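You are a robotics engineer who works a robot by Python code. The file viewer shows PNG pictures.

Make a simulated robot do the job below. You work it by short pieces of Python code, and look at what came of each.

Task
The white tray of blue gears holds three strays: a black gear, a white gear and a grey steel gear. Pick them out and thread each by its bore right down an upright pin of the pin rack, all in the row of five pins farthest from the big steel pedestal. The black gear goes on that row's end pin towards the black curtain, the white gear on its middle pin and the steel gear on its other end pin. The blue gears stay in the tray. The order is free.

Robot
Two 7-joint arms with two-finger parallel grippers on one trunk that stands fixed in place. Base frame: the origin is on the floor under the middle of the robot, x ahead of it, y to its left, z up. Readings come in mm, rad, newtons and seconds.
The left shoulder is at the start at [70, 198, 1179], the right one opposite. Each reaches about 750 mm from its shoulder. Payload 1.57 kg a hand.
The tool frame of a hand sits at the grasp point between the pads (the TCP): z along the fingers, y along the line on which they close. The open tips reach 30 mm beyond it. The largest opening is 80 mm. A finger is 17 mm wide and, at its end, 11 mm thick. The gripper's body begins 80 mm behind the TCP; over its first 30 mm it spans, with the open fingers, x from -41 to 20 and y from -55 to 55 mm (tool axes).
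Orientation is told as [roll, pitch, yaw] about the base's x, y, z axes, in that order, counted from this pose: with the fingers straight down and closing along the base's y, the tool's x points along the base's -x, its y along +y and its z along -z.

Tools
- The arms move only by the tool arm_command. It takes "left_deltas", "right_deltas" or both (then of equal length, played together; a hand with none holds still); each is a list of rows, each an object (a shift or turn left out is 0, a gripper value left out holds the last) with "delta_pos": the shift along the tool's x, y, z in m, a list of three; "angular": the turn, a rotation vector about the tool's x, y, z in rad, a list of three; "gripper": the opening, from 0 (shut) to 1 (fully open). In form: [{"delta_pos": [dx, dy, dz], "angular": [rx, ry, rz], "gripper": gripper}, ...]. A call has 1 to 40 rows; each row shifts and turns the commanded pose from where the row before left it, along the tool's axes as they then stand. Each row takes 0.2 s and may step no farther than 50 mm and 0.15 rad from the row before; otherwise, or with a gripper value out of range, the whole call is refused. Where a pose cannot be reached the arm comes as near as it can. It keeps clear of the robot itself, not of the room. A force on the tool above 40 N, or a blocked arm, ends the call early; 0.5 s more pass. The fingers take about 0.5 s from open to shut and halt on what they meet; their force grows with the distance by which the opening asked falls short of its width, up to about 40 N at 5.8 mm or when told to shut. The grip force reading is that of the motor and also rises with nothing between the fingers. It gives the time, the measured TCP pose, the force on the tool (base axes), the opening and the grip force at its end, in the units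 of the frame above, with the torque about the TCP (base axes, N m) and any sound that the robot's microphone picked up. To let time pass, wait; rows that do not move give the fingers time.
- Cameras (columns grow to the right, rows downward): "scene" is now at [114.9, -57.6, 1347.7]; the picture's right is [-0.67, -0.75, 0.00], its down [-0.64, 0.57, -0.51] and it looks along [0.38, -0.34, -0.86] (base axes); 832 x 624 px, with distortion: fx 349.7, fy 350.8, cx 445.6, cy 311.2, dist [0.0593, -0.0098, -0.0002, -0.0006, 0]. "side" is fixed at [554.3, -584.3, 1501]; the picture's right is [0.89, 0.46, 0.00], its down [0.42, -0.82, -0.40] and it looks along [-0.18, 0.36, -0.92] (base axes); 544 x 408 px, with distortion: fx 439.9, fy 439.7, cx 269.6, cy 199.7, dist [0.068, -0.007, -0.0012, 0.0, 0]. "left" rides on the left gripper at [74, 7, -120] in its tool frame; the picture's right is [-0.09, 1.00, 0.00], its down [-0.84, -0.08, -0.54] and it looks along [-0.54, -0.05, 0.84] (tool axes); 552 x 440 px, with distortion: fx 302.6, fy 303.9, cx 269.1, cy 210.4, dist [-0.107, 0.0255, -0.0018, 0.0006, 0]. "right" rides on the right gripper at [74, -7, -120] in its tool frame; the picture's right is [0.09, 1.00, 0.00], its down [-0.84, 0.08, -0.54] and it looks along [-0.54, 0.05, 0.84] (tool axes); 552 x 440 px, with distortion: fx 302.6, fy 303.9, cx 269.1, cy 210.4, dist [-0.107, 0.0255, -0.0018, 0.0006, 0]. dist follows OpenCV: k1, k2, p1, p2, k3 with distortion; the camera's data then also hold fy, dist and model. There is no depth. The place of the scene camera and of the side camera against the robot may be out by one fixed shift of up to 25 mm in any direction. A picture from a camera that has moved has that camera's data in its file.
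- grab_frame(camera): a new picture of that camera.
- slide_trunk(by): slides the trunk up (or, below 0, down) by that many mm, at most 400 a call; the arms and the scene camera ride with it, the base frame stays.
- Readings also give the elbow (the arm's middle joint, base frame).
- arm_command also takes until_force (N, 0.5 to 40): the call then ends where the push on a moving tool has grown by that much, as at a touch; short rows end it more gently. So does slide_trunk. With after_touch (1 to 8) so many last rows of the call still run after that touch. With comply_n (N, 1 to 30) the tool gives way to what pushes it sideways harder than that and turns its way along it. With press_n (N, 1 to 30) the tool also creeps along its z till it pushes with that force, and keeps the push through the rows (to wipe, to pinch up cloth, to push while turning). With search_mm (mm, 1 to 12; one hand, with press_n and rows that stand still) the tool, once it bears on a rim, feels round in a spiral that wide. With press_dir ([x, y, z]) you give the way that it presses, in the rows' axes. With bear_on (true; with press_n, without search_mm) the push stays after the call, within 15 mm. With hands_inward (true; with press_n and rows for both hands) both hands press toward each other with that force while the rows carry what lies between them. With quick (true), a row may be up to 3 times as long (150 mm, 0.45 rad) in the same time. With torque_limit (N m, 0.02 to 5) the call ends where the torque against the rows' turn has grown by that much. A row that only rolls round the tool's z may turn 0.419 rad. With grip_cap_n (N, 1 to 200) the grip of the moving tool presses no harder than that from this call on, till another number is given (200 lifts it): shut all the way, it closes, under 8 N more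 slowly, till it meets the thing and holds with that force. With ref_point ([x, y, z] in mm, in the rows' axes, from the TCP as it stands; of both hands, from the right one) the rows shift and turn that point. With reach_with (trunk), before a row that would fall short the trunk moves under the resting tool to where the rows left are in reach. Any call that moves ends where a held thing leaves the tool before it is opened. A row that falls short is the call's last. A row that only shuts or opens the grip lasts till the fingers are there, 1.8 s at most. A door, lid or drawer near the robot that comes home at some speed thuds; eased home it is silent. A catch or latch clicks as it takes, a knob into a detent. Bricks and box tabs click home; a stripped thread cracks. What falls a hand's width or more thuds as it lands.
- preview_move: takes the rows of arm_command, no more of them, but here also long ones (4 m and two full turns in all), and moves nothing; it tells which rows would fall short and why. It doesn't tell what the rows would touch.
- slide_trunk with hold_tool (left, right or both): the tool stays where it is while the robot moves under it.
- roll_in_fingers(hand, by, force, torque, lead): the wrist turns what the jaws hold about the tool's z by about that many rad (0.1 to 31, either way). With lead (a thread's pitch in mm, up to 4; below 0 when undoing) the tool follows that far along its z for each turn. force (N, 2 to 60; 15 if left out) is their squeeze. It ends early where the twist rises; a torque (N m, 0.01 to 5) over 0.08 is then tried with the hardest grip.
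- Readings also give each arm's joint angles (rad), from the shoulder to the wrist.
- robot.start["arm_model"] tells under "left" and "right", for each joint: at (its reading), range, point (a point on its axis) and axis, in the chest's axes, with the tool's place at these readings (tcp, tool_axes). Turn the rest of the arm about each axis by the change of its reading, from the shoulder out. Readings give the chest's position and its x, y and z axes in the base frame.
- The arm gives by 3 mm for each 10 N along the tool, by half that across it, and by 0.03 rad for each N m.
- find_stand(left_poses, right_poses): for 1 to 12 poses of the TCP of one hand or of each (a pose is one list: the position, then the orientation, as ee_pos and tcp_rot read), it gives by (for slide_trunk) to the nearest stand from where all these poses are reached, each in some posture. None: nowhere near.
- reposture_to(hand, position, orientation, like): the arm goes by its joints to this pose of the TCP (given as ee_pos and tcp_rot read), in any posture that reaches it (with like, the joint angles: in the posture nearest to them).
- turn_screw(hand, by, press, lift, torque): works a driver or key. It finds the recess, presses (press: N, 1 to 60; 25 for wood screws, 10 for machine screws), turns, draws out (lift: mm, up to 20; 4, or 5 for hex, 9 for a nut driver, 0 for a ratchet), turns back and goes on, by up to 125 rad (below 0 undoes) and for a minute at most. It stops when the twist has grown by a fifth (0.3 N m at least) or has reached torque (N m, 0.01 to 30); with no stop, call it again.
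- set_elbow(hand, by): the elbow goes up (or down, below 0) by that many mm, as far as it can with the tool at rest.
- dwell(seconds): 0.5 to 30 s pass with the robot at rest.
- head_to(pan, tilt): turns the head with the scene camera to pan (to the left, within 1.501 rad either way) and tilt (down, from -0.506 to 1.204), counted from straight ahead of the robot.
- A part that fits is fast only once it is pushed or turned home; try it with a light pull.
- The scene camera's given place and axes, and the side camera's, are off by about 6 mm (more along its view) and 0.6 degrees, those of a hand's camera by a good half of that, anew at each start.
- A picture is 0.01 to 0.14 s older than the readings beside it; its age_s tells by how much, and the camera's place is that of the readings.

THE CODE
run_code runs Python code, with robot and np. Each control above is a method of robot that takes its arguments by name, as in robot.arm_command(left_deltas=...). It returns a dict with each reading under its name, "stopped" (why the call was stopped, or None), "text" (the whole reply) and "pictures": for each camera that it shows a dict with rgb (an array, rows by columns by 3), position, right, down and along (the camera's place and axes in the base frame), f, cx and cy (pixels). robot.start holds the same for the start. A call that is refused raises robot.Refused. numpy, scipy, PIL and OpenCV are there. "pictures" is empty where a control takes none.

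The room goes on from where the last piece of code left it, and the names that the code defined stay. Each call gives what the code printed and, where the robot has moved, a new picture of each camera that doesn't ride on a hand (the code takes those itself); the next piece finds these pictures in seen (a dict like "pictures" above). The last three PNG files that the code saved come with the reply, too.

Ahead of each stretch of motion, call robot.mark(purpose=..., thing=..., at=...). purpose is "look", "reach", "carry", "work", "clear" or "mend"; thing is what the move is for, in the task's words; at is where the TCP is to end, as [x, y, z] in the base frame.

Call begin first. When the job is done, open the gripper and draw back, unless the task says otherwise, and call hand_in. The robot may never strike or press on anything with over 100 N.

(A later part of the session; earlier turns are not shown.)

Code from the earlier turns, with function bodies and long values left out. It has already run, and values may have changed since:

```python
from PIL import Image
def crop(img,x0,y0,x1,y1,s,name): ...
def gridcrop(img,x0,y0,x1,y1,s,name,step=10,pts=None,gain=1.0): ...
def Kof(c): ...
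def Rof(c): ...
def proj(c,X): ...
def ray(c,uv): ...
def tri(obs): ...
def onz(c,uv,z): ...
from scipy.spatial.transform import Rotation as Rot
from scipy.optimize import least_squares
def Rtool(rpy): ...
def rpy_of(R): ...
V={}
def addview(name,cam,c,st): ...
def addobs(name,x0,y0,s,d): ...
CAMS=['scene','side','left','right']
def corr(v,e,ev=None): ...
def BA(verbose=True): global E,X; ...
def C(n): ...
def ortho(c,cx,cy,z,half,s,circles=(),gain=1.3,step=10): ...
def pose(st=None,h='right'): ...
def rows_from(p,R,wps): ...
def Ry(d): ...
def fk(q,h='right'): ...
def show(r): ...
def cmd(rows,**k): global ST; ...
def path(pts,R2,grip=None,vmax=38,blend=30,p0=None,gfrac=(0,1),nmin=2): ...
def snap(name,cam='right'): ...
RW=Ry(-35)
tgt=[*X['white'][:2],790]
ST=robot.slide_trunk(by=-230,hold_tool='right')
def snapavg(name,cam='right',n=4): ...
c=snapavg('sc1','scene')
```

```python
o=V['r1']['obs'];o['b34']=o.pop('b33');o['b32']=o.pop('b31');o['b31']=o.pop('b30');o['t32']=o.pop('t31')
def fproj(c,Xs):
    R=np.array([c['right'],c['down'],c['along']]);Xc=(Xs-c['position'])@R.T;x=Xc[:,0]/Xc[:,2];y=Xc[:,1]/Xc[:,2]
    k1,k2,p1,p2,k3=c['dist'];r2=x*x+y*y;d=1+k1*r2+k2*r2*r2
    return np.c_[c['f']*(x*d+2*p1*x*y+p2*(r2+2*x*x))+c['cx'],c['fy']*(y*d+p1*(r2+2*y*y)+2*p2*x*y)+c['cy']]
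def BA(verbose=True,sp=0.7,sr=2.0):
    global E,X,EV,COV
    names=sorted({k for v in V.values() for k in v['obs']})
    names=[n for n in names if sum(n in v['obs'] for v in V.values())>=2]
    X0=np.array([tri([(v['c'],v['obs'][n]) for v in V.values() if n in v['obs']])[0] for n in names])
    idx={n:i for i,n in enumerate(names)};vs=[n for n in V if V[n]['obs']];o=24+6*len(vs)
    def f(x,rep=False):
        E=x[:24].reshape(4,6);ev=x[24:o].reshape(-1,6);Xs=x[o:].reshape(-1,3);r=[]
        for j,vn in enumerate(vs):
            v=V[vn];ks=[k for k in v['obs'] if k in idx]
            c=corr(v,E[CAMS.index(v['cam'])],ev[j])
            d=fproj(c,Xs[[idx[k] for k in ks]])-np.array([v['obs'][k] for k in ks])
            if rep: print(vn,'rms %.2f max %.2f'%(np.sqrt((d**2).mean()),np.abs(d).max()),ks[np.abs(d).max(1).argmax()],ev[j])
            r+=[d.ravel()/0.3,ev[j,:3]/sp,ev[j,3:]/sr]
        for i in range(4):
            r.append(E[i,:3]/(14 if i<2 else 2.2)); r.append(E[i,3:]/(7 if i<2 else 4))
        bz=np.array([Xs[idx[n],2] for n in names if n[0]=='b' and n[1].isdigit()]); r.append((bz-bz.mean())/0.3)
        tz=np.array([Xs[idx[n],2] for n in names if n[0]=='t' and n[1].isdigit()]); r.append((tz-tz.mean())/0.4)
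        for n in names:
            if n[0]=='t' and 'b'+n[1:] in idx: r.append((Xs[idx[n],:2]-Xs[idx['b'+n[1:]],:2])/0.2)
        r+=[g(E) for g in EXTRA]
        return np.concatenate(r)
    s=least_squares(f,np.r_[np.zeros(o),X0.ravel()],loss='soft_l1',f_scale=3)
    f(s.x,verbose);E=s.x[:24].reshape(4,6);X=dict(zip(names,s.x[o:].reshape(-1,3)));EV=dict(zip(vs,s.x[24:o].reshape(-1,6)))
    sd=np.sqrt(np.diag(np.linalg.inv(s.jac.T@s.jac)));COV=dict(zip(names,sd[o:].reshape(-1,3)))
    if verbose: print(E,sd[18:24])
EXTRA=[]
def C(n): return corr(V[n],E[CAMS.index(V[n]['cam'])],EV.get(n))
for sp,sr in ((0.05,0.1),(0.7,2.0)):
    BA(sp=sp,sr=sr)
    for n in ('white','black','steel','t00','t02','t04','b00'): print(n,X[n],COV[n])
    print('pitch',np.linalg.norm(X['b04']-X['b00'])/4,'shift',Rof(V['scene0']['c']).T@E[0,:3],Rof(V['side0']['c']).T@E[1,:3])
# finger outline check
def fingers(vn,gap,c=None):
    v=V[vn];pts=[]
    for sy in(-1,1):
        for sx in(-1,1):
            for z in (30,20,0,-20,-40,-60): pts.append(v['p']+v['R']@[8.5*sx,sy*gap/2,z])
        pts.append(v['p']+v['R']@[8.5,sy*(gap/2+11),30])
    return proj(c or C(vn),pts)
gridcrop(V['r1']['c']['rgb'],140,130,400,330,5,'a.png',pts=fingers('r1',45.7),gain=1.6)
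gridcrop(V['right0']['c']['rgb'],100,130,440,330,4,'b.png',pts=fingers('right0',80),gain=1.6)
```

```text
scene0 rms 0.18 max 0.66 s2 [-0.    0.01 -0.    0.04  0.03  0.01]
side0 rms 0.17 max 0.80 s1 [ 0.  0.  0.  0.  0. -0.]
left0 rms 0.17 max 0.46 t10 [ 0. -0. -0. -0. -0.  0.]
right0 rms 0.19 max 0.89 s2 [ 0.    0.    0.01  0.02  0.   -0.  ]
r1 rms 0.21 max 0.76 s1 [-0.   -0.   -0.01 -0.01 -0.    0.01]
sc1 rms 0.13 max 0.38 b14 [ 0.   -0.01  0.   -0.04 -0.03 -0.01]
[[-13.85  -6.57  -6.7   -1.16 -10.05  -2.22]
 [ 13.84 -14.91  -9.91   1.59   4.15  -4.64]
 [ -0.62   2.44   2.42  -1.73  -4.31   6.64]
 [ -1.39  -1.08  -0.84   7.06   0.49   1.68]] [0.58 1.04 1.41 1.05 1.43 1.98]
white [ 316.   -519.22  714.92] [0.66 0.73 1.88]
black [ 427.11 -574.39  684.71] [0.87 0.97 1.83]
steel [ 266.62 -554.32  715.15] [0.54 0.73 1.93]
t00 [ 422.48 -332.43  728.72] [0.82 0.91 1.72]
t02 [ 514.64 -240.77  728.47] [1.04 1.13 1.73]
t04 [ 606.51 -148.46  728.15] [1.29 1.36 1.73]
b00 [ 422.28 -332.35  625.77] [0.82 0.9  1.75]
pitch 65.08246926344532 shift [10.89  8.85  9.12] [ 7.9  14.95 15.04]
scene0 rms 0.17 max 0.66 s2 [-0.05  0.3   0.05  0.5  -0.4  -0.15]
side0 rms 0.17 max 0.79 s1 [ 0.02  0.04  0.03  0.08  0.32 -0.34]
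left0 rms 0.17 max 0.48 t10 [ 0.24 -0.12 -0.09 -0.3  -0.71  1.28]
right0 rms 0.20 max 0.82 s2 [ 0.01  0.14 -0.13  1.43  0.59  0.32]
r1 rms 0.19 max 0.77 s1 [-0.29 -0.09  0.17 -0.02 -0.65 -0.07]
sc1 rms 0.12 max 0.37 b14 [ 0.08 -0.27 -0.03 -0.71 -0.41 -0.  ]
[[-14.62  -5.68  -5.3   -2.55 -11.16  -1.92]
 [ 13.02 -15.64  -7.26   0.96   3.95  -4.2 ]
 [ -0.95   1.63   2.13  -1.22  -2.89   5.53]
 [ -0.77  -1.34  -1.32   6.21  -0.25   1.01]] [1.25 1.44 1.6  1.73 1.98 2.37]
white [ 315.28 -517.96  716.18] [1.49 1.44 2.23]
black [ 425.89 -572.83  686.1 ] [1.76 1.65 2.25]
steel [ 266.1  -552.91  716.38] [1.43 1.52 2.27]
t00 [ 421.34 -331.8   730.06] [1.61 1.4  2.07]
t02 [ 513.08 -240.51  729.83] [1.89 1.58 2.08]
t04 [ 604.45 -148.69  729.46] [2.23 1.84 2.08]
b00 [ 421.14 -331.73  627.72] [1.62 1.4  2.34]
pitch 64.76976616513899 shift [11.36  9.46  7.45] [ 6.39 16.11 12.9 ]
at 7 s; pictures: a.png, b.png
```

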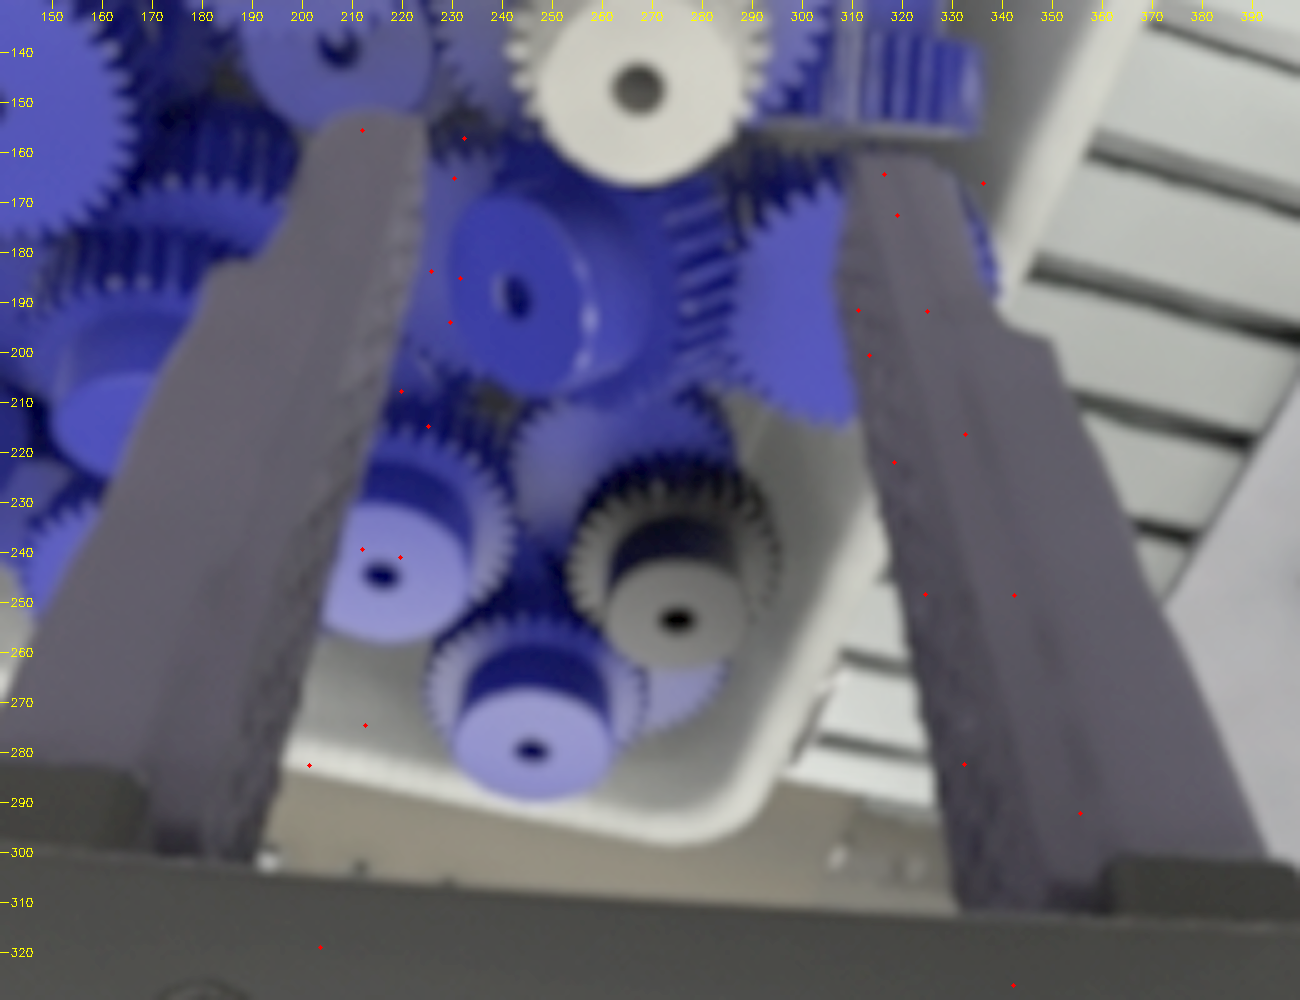

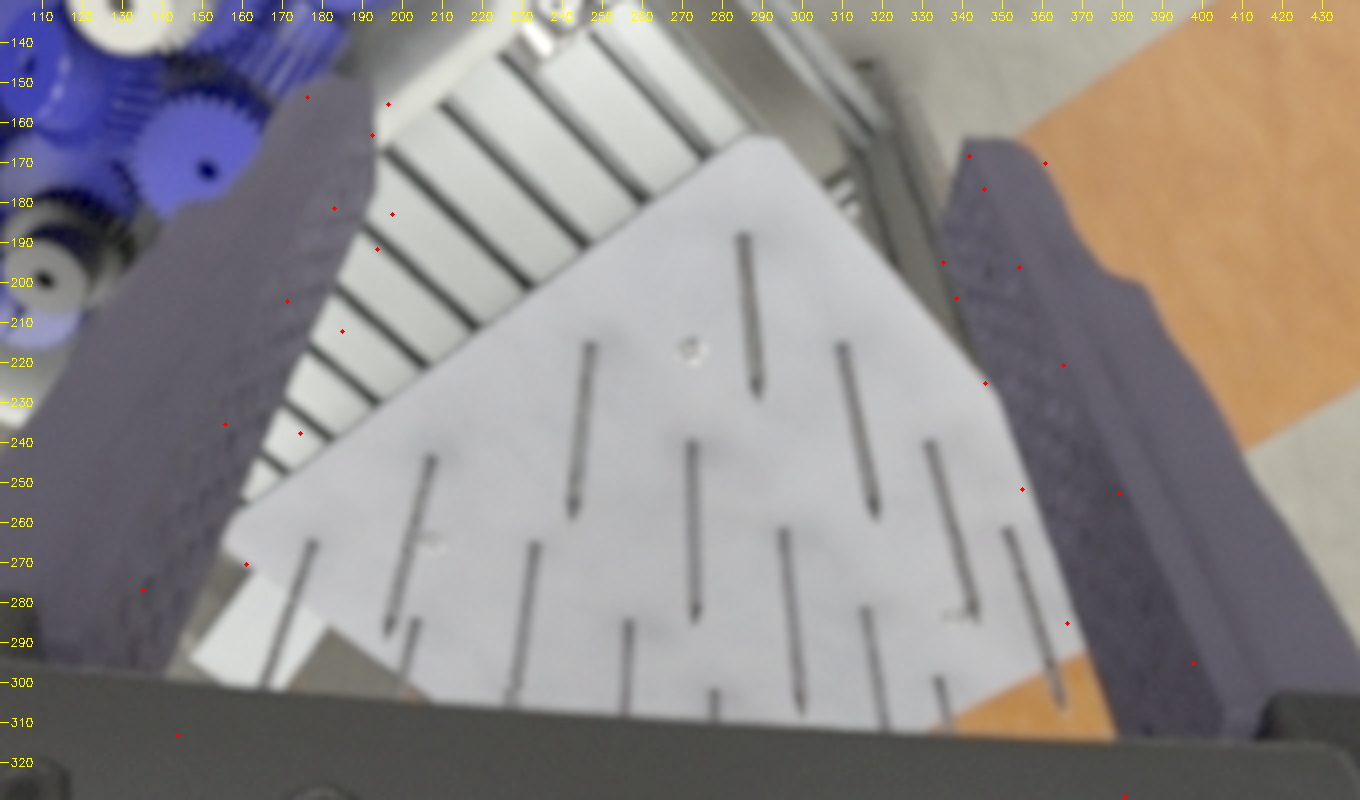

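```python
def mount():
    vs=[v for v in V.values() if v['cam']=='right']
    ps=np.array([v['R'].T@(v['c']['position']-v['p']) for v in vs])
    Rm=Rot.from_matrix([Rof(v['c'])@v['R'] for v in vs]).mean().as_matrix()
    return np.clip(ps.mean(0),[73.6,-7.4,-120.4],[74.4,-6.6,-119.6]),Rm
PM,RM=mount()
def toolcam(e):
    c=dict(V['right0']['c']);c['position']=PM;c['right'],c['down'],c['along']=RM
    return corr({'c':c},e)
def toolpose(c):
    R=Rof(c).T@RM;return c['position']-R@PM,R
FP=np.array([[8.5,-40,30],[8.5,40,30],[-8.5,-40,30],[-8.5,40,30],[8.5,-22.85,30],[8.5,22.85,30],[-8.5,-22.85,30],[-8.5,22.85,30]])
FU=np.array([(191.5,150.7),(340.7,164),(193.7,177),(334,190.7),(223.7,153.1),(309.5,159.9),(224.5,177),(306.5,185.5)])
EXTRA=[lambda E:(fproj(toolcam(E[3]),FP)-FU).ravel()/1.5]
BA(sp=0.3,sr=1.0)
print(fproj(toolcam(E[3]),FP)-FU)
for n in ('white','black','steel','t00','t02','t04','b00'): print(n,X[n],COV[n])
p,R=toolpose(V['r1']['c']);print(p,rpy_of(R)*1000,'white in tool',R.T@(X['white']-p))
def ring(c,ctr,r,n=40,R=np.eye(3)):
    a=np.linspace(0,2*np.pi,n,endpoint=False);return proj(c,np.array(ctr)+np.c_[r*np.cos(a),r*np.sin(a),0*a]@R.T)
ims=[]
for vn in ('r1','sc1'):
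  row=[]
  for g,rh,ro in [('steel',12,16.5),('white',14.5,19.5),('black',15,22.5)]:
    c=C(vn);u=proj(c,X[g]-[0,0,12])[0].astype(int);h=35 if vn=='r1' else 21
    pts=np.vstack([ring(c,X[g],rh,16),ring(c,X[g]-[0,0,15],ro,16),ring(c,X[g]-[0,0,30],ro,16)])
    row.append(gridcrop(c['rgb'],u[0]-h,u[1]-h,u[0]+h,u[1]+h,210//h,None,pts=pts,gain=1.5))
  ims.append(np.hstack(row))
Image.fromarray(np.vstack(ims)).save('a.png')
gridcrop(V['sc1']['c']['rgb'],510,140,670,275,8,'b.png',gain=1.5)
```

```text
scene0 rms 0.17 max 0.65 s2 [-0.04  0.11  0.06  0.27  0.12 -0.05]
side0 rms 0.17 max 0.81 s1 [ 0.    0.01  0.01  0.02  0.1  -0.04]
left0 rms 0.17 max 0.47 t10 [ 0.08  0.03  0.   -0.06 -0.29  0.45]
right0 rms 0.20 max 0.84 s2 [ 0.22 -0.34  0.03  0.82  1.42  0.33]
r1 rms 0.19 max 0.76 s1 [-0.32  0.3  -0.05 -0.9  -0.88 -0.08]
sc1 rms 0.13 max 0.39 b14 [ 0.04 -0.11 -0.05 -0.32 -0.31  0.05]
[[-17.45  -6.26  -7.54  -2.67  -9.94   0.3 ]
 [ 18.02 -16.12 -10.89   1.     5.2   -1.84]
 [  2.02   4.01   2.26  -1.    -5.06   8.79]
 [  1.46   1.48  -0.86   7.    -1.2    3.59]] [0.36 0.41 1.05 1.3  1.54 1.98]
[[ 2.2  -0.84]
 [-0.17 -0.88]
 [ 1.02  1.12]
 [ 0.08 -0.58]
 [ 1.84 -0.57]
 [ 0.27  0.24]
 [ 0.42  3.64]
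 [-1.68  2.02]]
white [ 319.05 -517.03  715.9 ] [0.73 0.58 1.57]
black [ 430.27 -571.83  685.94] [1.   0.79 1.53]
steel [ 269.7  -552.35  716.01] [0.64 0.7  1.64]
t00 [ 424.96 -329.65  730.04] [0.93 0.61 1.35]
t02 [ 516.86 -237.73  729.81] [1.23 0.84 1.37]
t04 [ 608.42 -145.25  729.45] [1.56 1.12 1.37]
b00 [ 424.78 -329.61  627.22] [0.93 0.61 1.55]
[ 314.73 -515.29  793.25] [   2.73   -3.12 -611.78] white in tool [-4.3   0.85 77.37]
at 7 s; pictures: a.png, b.png
```

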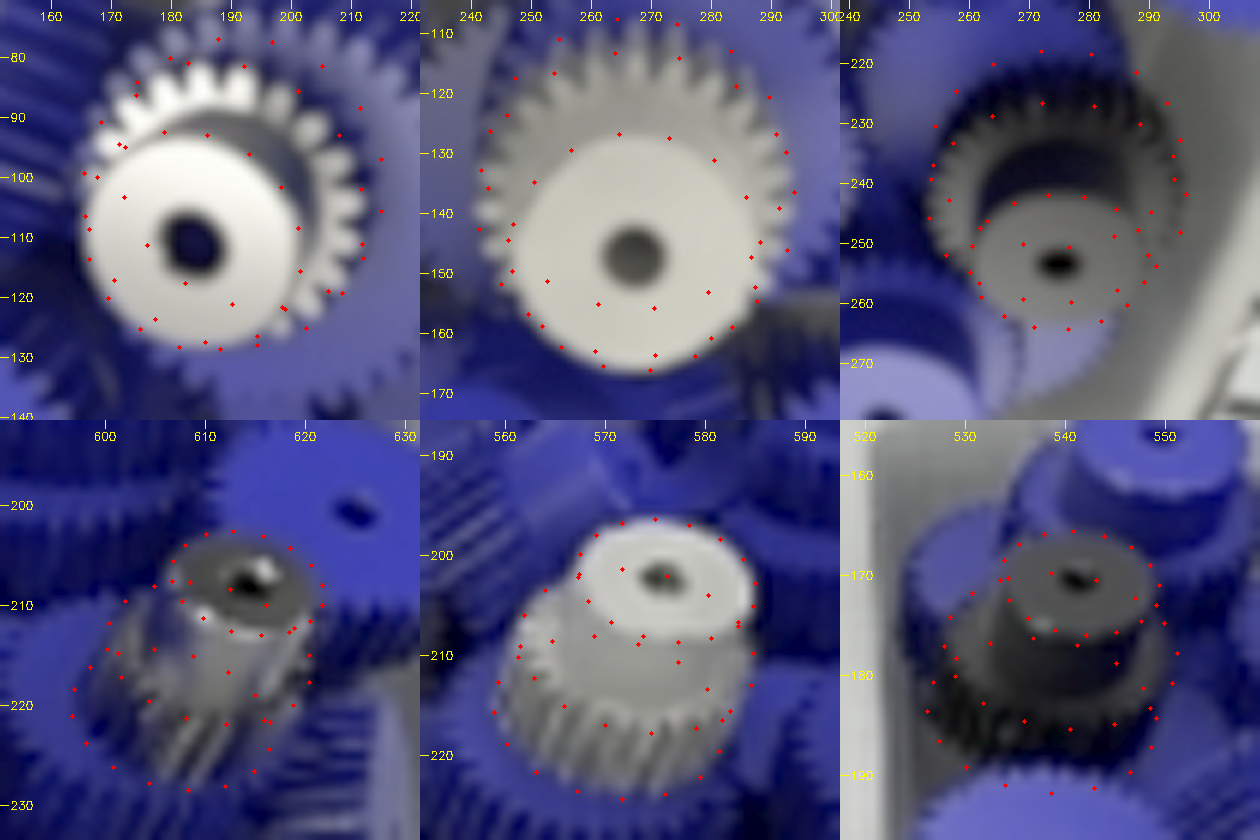

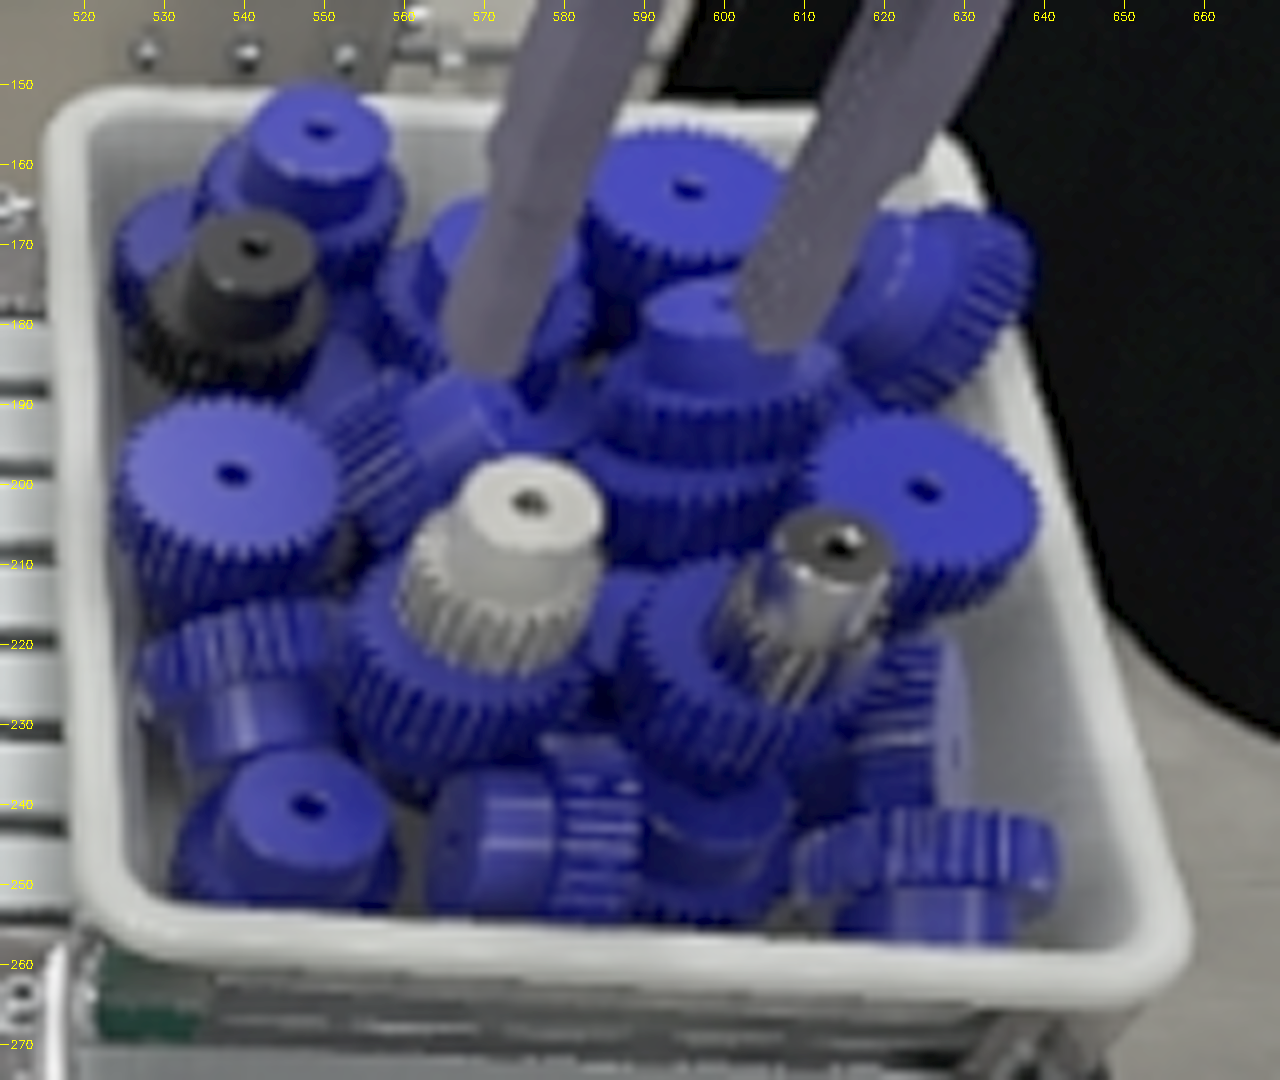

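```python
addobs('sc1',510,140,8,dict(white=(529,502),steel=(838,545),black=(255,248),g1=(309,806),g2=(233,474),g4=(320,131)))
BA(False,sp=0.3,sr=1.0);print(X['white'])
def pose(st=None,h='right'):
    return toolpose(robot.grab_frame(camera='right')['pictures']['right'])
g=X['white'];tgt=g+[0,0,19.5]
cmd(path([g+[0,0,48],tgt],RW,vmax=16,blend=10))
c=snapavg('r2');p,R=pose();print(tgt,p,rpy_of(R)*1000)
gridcrop(c['rgb'],130,90,400,320,4,'a.png',pts=np.vstack([proj(C('r2'),[X[k] for k in X]),fproj(toolcam(E[3]),np.array([[0,0,19.5]]))]),gain=1.3)
```

```text
[ 319.25 -517.16  715.47]
t 8.3 pos [319.6, -515.3, 734.9] rot [-0.007, 0.003, -0.612] F [-0.3, 0.4, 0.9] T [0.01, 0.02, -0.01] gap 45.7 gf 0.1 stopped None
  > right joints allow a turn about the tool's z of: [2.793, -3.665]
[ 319.25 -517.16  734.97] [ 319.72 -514.09  734.9 ] [  -5.82    3.56 -610.57]
at 8 s; pictures: scene, side, a.png
```

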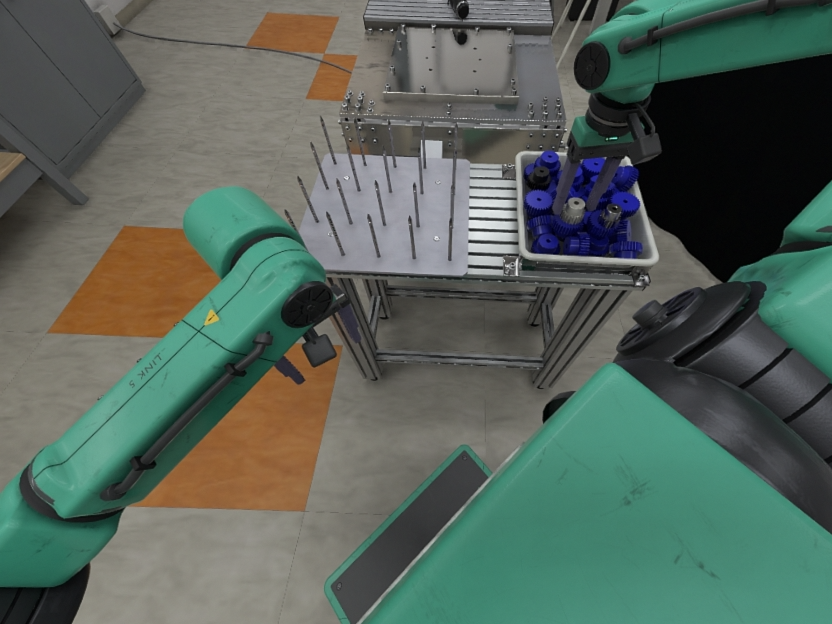

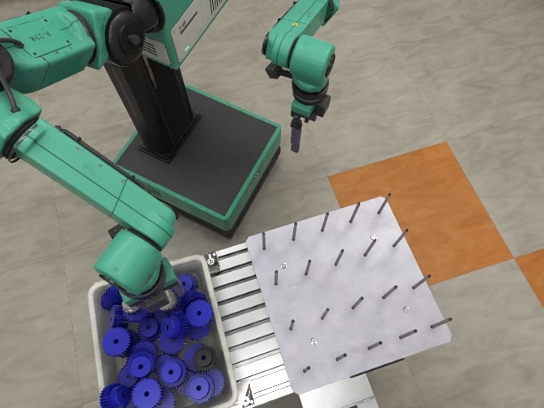

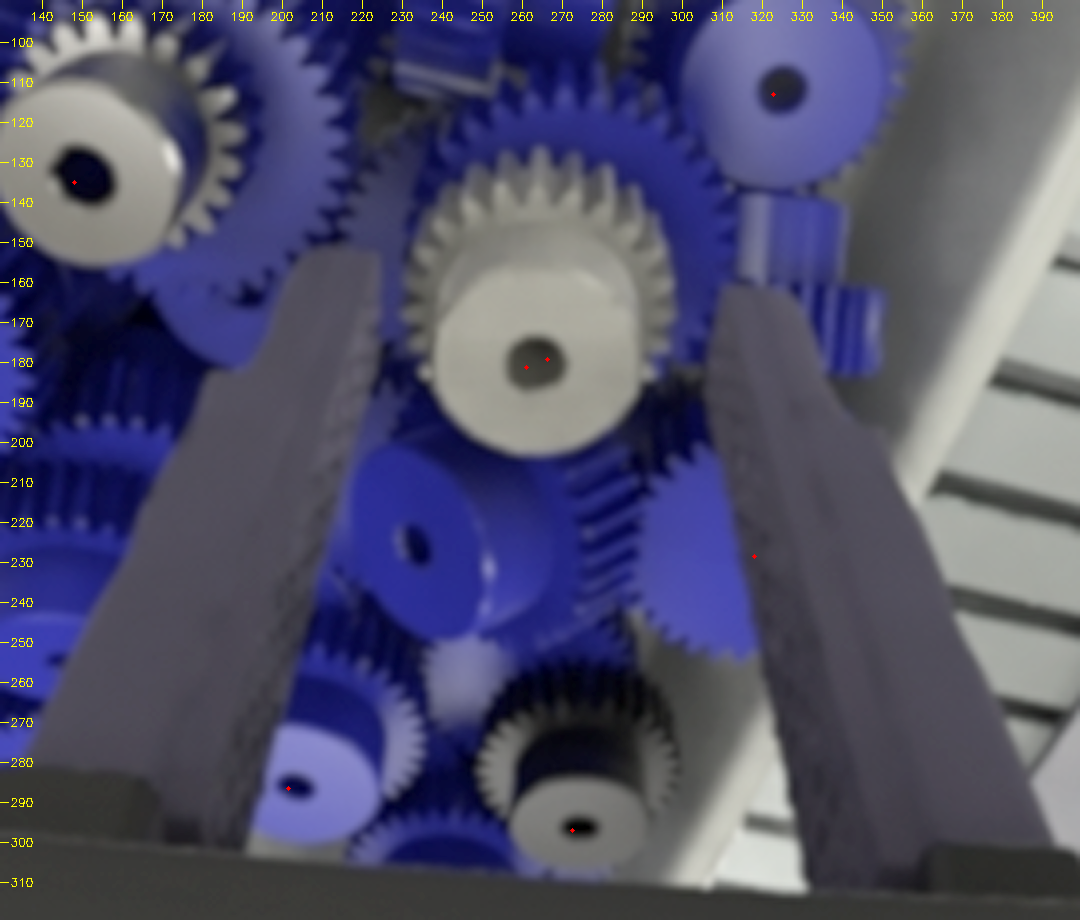

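```python
addobs('r2',130,90,4,dict(steel=(83,176),white=(535,363),black=(580,827),g1=(782,90),g3=(295,786)))
cmd([{'delta_pos':[-0.0003,-0.0012,0],'gripper':0.42},{'gripper':0.0}])
c=snapavg('r3');p,R=pose();print(p,rpy_of(R)*1000)
gridcrop(c['rgb'],190,110,340,240,7,'a.png',pts=fproj(toolcam(E[3]),np.array([[0,0,19.5]])),gain=1.3)
gridcrop(V['r2']['c']['rgb'],380,100,552,400,4,'b.png',pts=proj(C('r2'),[X[k] for k in X]))
```

```text
t 9.3 pos [318.9, -517.4, 734.1] rot [-0.007, 0.002, -0.612] F [-0.5, 0.4, 0.3] T [-0.04, 0.0, 0.0] gap 26.7 gf 40.1 stopped None
  > right joints allow a turn about the tool's z of: [2.793, -3.665]
[ 318.47 -516.99  734.64] [  -4.64    3.06 -610.23]
at 9 s; pictures: scene, side, a.png, b.png
```

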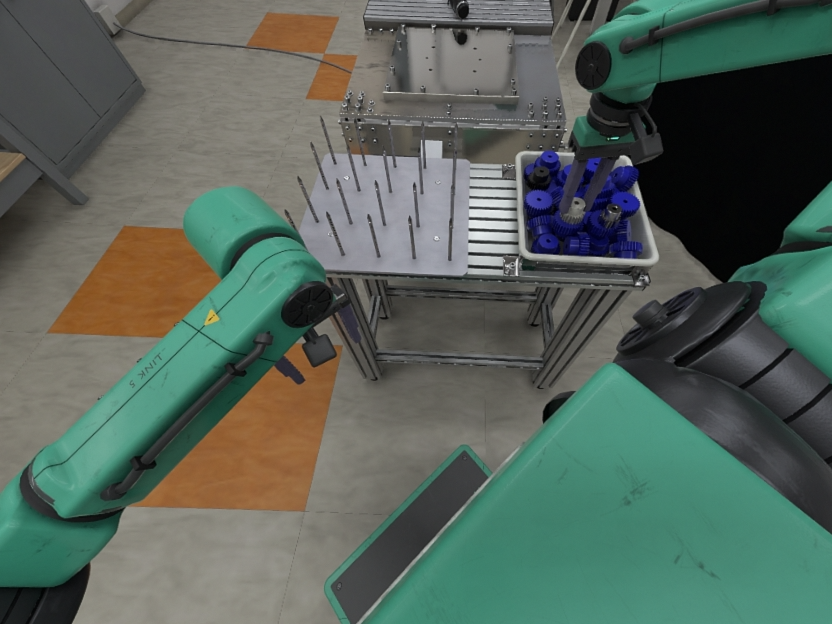

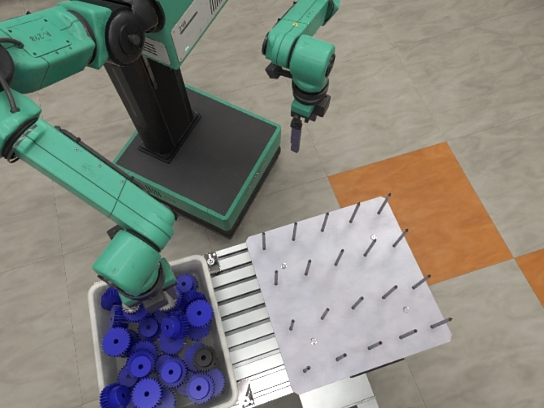

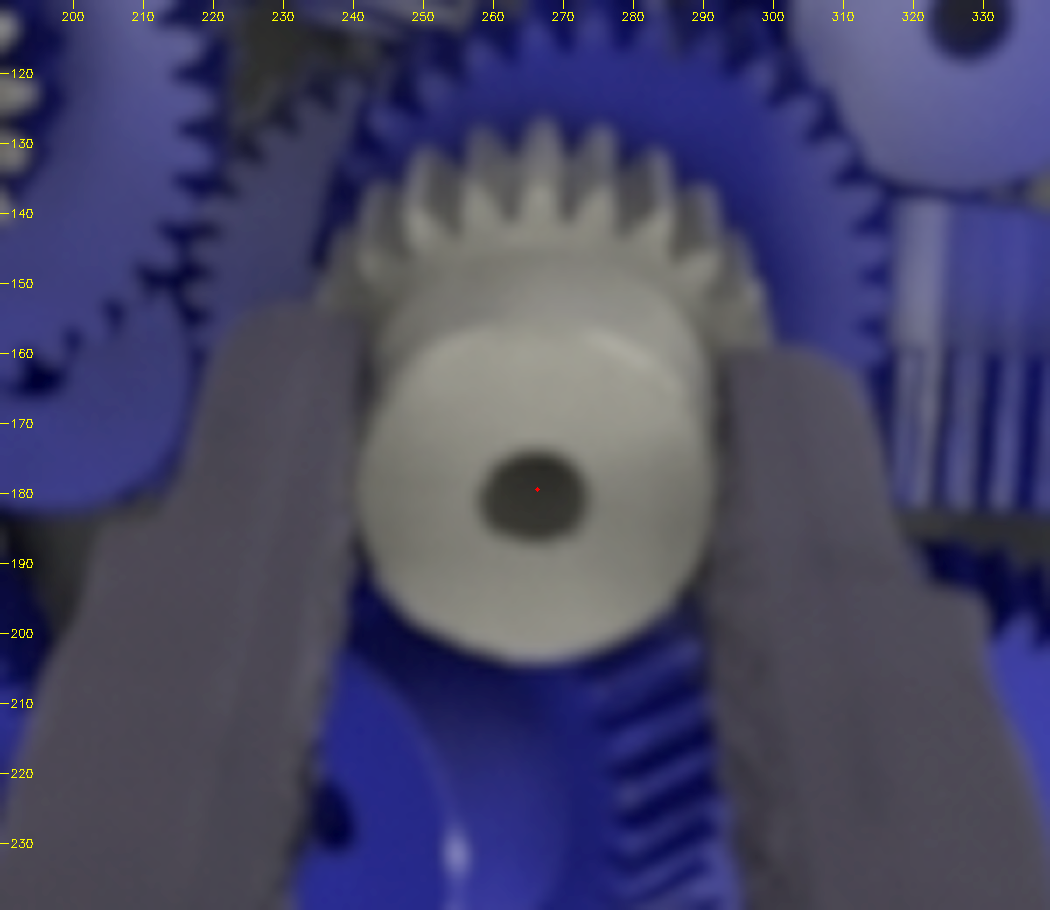

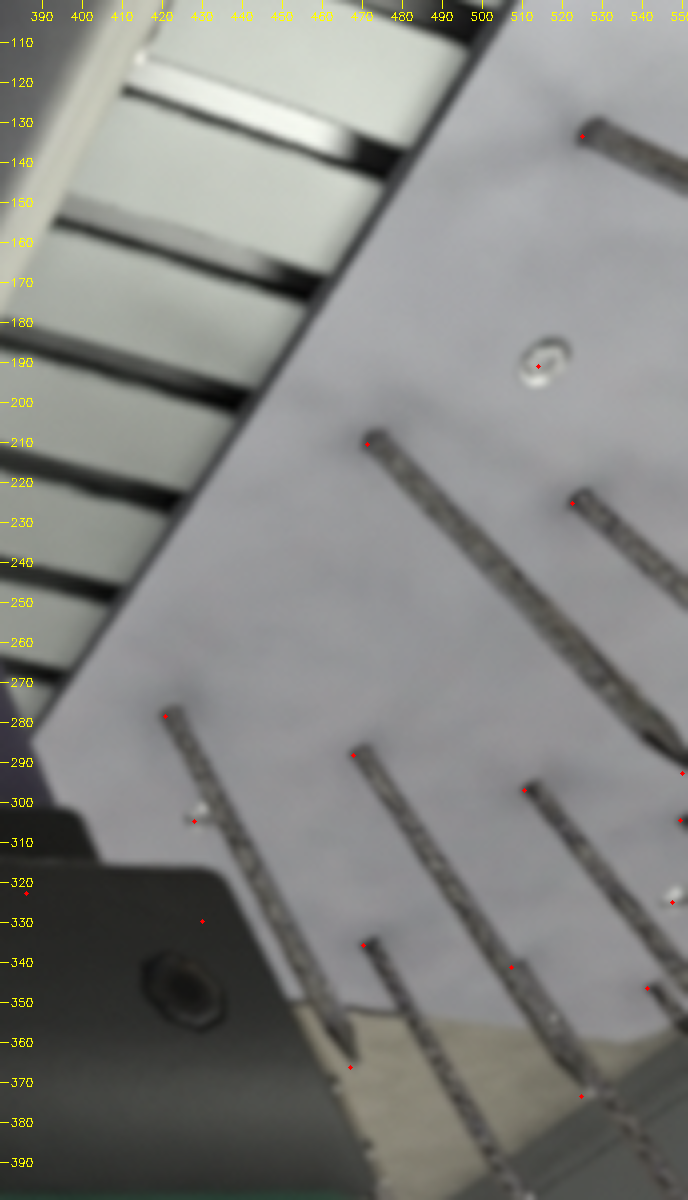

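```python
addobs('r2',380,100,4,dict(b00=(593,131),b10=(375,442),b11=(581,500),b20=(171,714),b21=(360,753),b22=(530,789),b32=(370,944),t20=(356,1064),s0=(545,362)))
t=X['t02'];p,R=pose()
robot.mark(purpose='carry',thing='white gear',at=[float(t[0]),float(t[1]),677.])
RC=Rtool([-0.002,0.001,np.radians(-35)])
rows=path([[p[0],p[1],808],[t[0]-8,t[1]-11,808],[t[0],t[1],794]],RC,vmax=42,blend=40)
cmd(rows)
c=snapavg('r4');p,R=pose();print(t,p,rpy_of(R)*1000)
gridcrop(c['rgb'],0,0,552,440,2,'a.png',step=50,pts=proj(C('r4'),[X[k] for k in X]))
c=snapavg('sc4','scene');gridcrop(c['rgb'],320,150,420,270,8,'b.png')
```

```text
t 12.8 pos [515.1, -238.4, 791.4] rot [-0.007, 0.002, -0.612] F [-0.3, -1.1, -0.4] T [0.0, -0.02, -0.03] gap 26.7 gf 39.5 stopped None
  > right joints allow a turn about the tool's z of: [1.745, -4.363]
[ 517.02 -237.66  729.52] [ 515.07 -238.72  792.26] [  -4.16    1.49 -609.71]
at 13 s; pictures: scene, side, a.png, b.png
```

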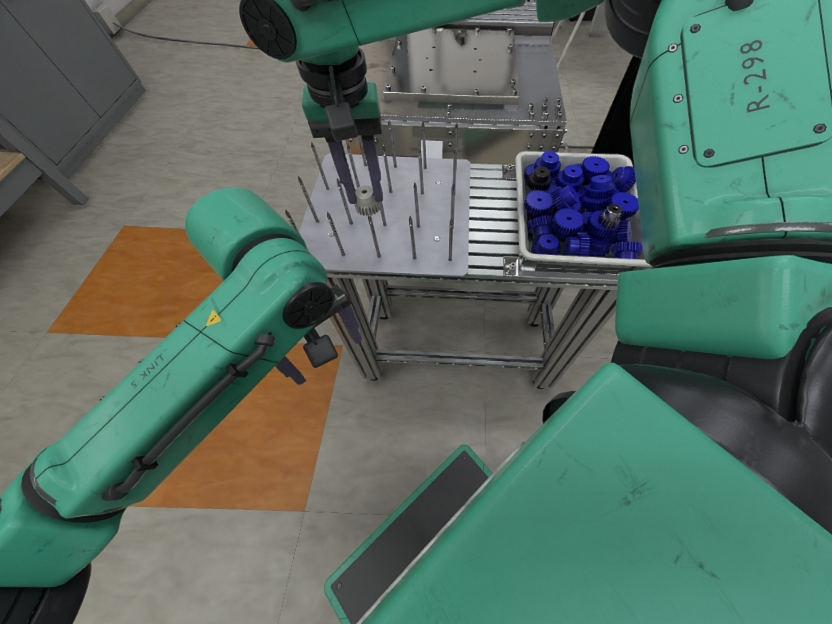

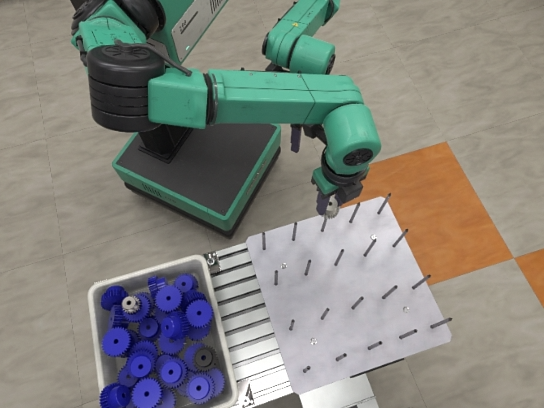

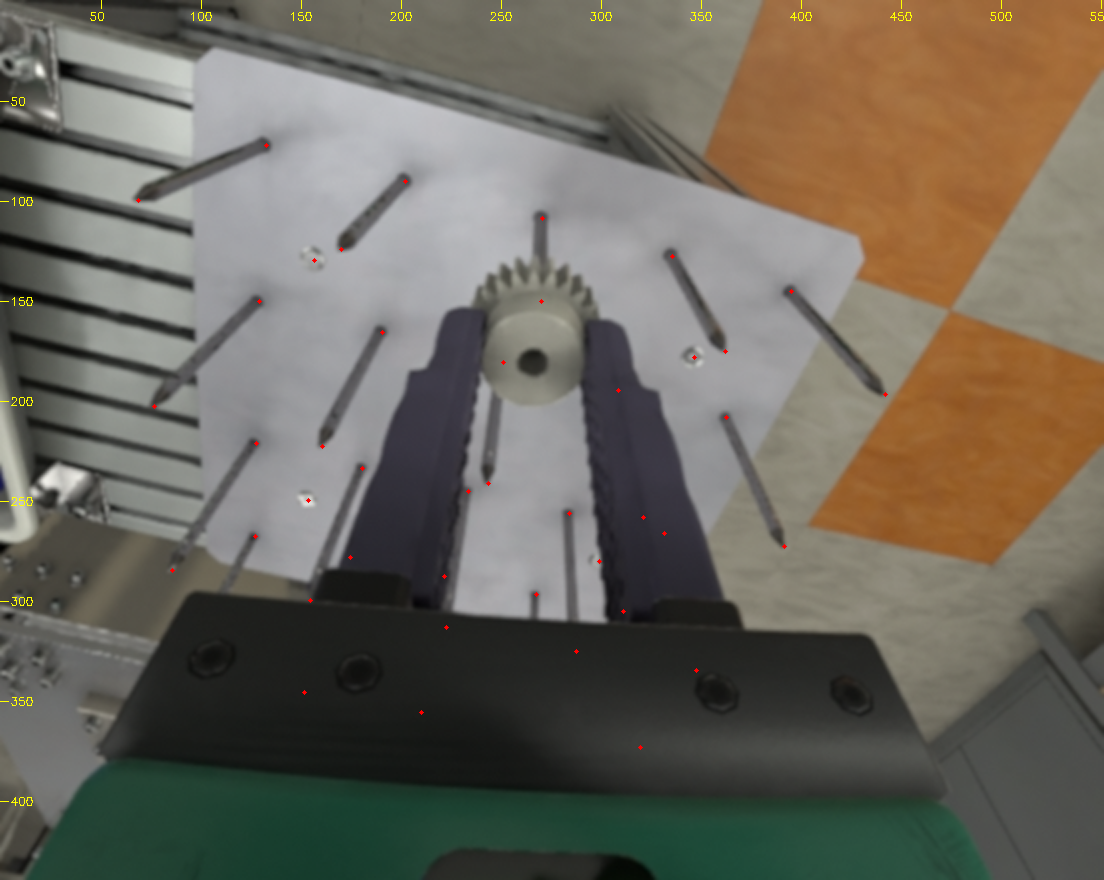

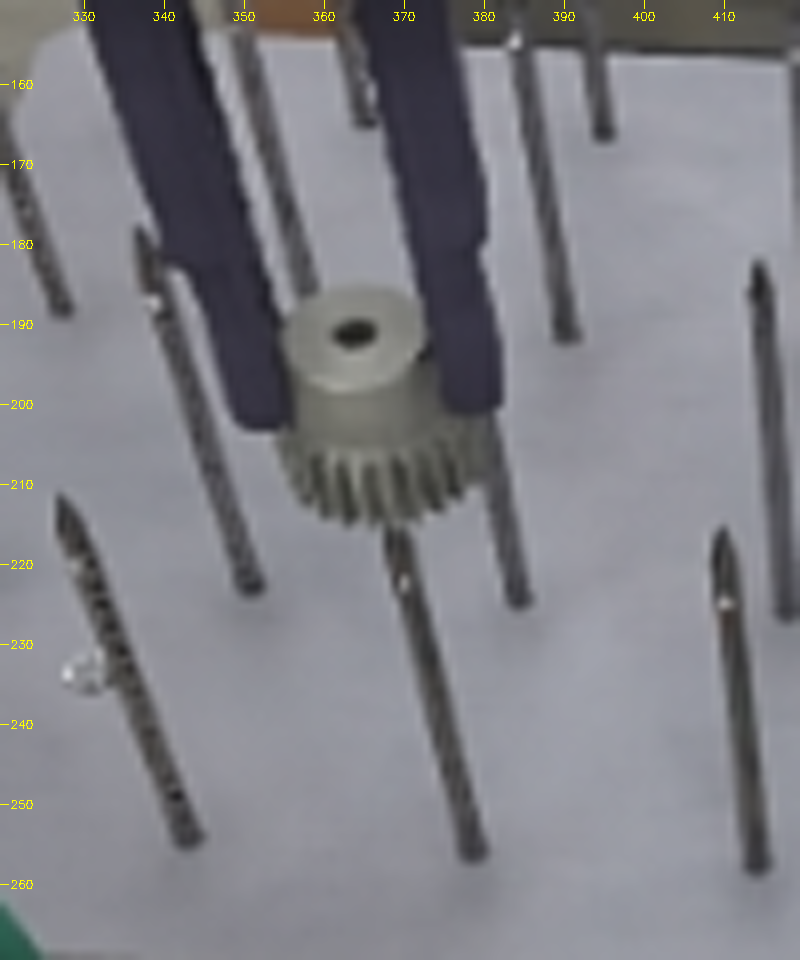

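```python
gridcrop(V['r4']['c']['rgb'],55,55,295,305,5,'a.png')
gridcrop(V['r4']['c']['rgb'],230,90,460,310,5,'b.png')
c=snapavg('si4','side');gridcrop(c['rgb'],305,185,365,245,12,'c.png')
```

```text
at 13 s; pictures: a.png, b.png, c.png
```

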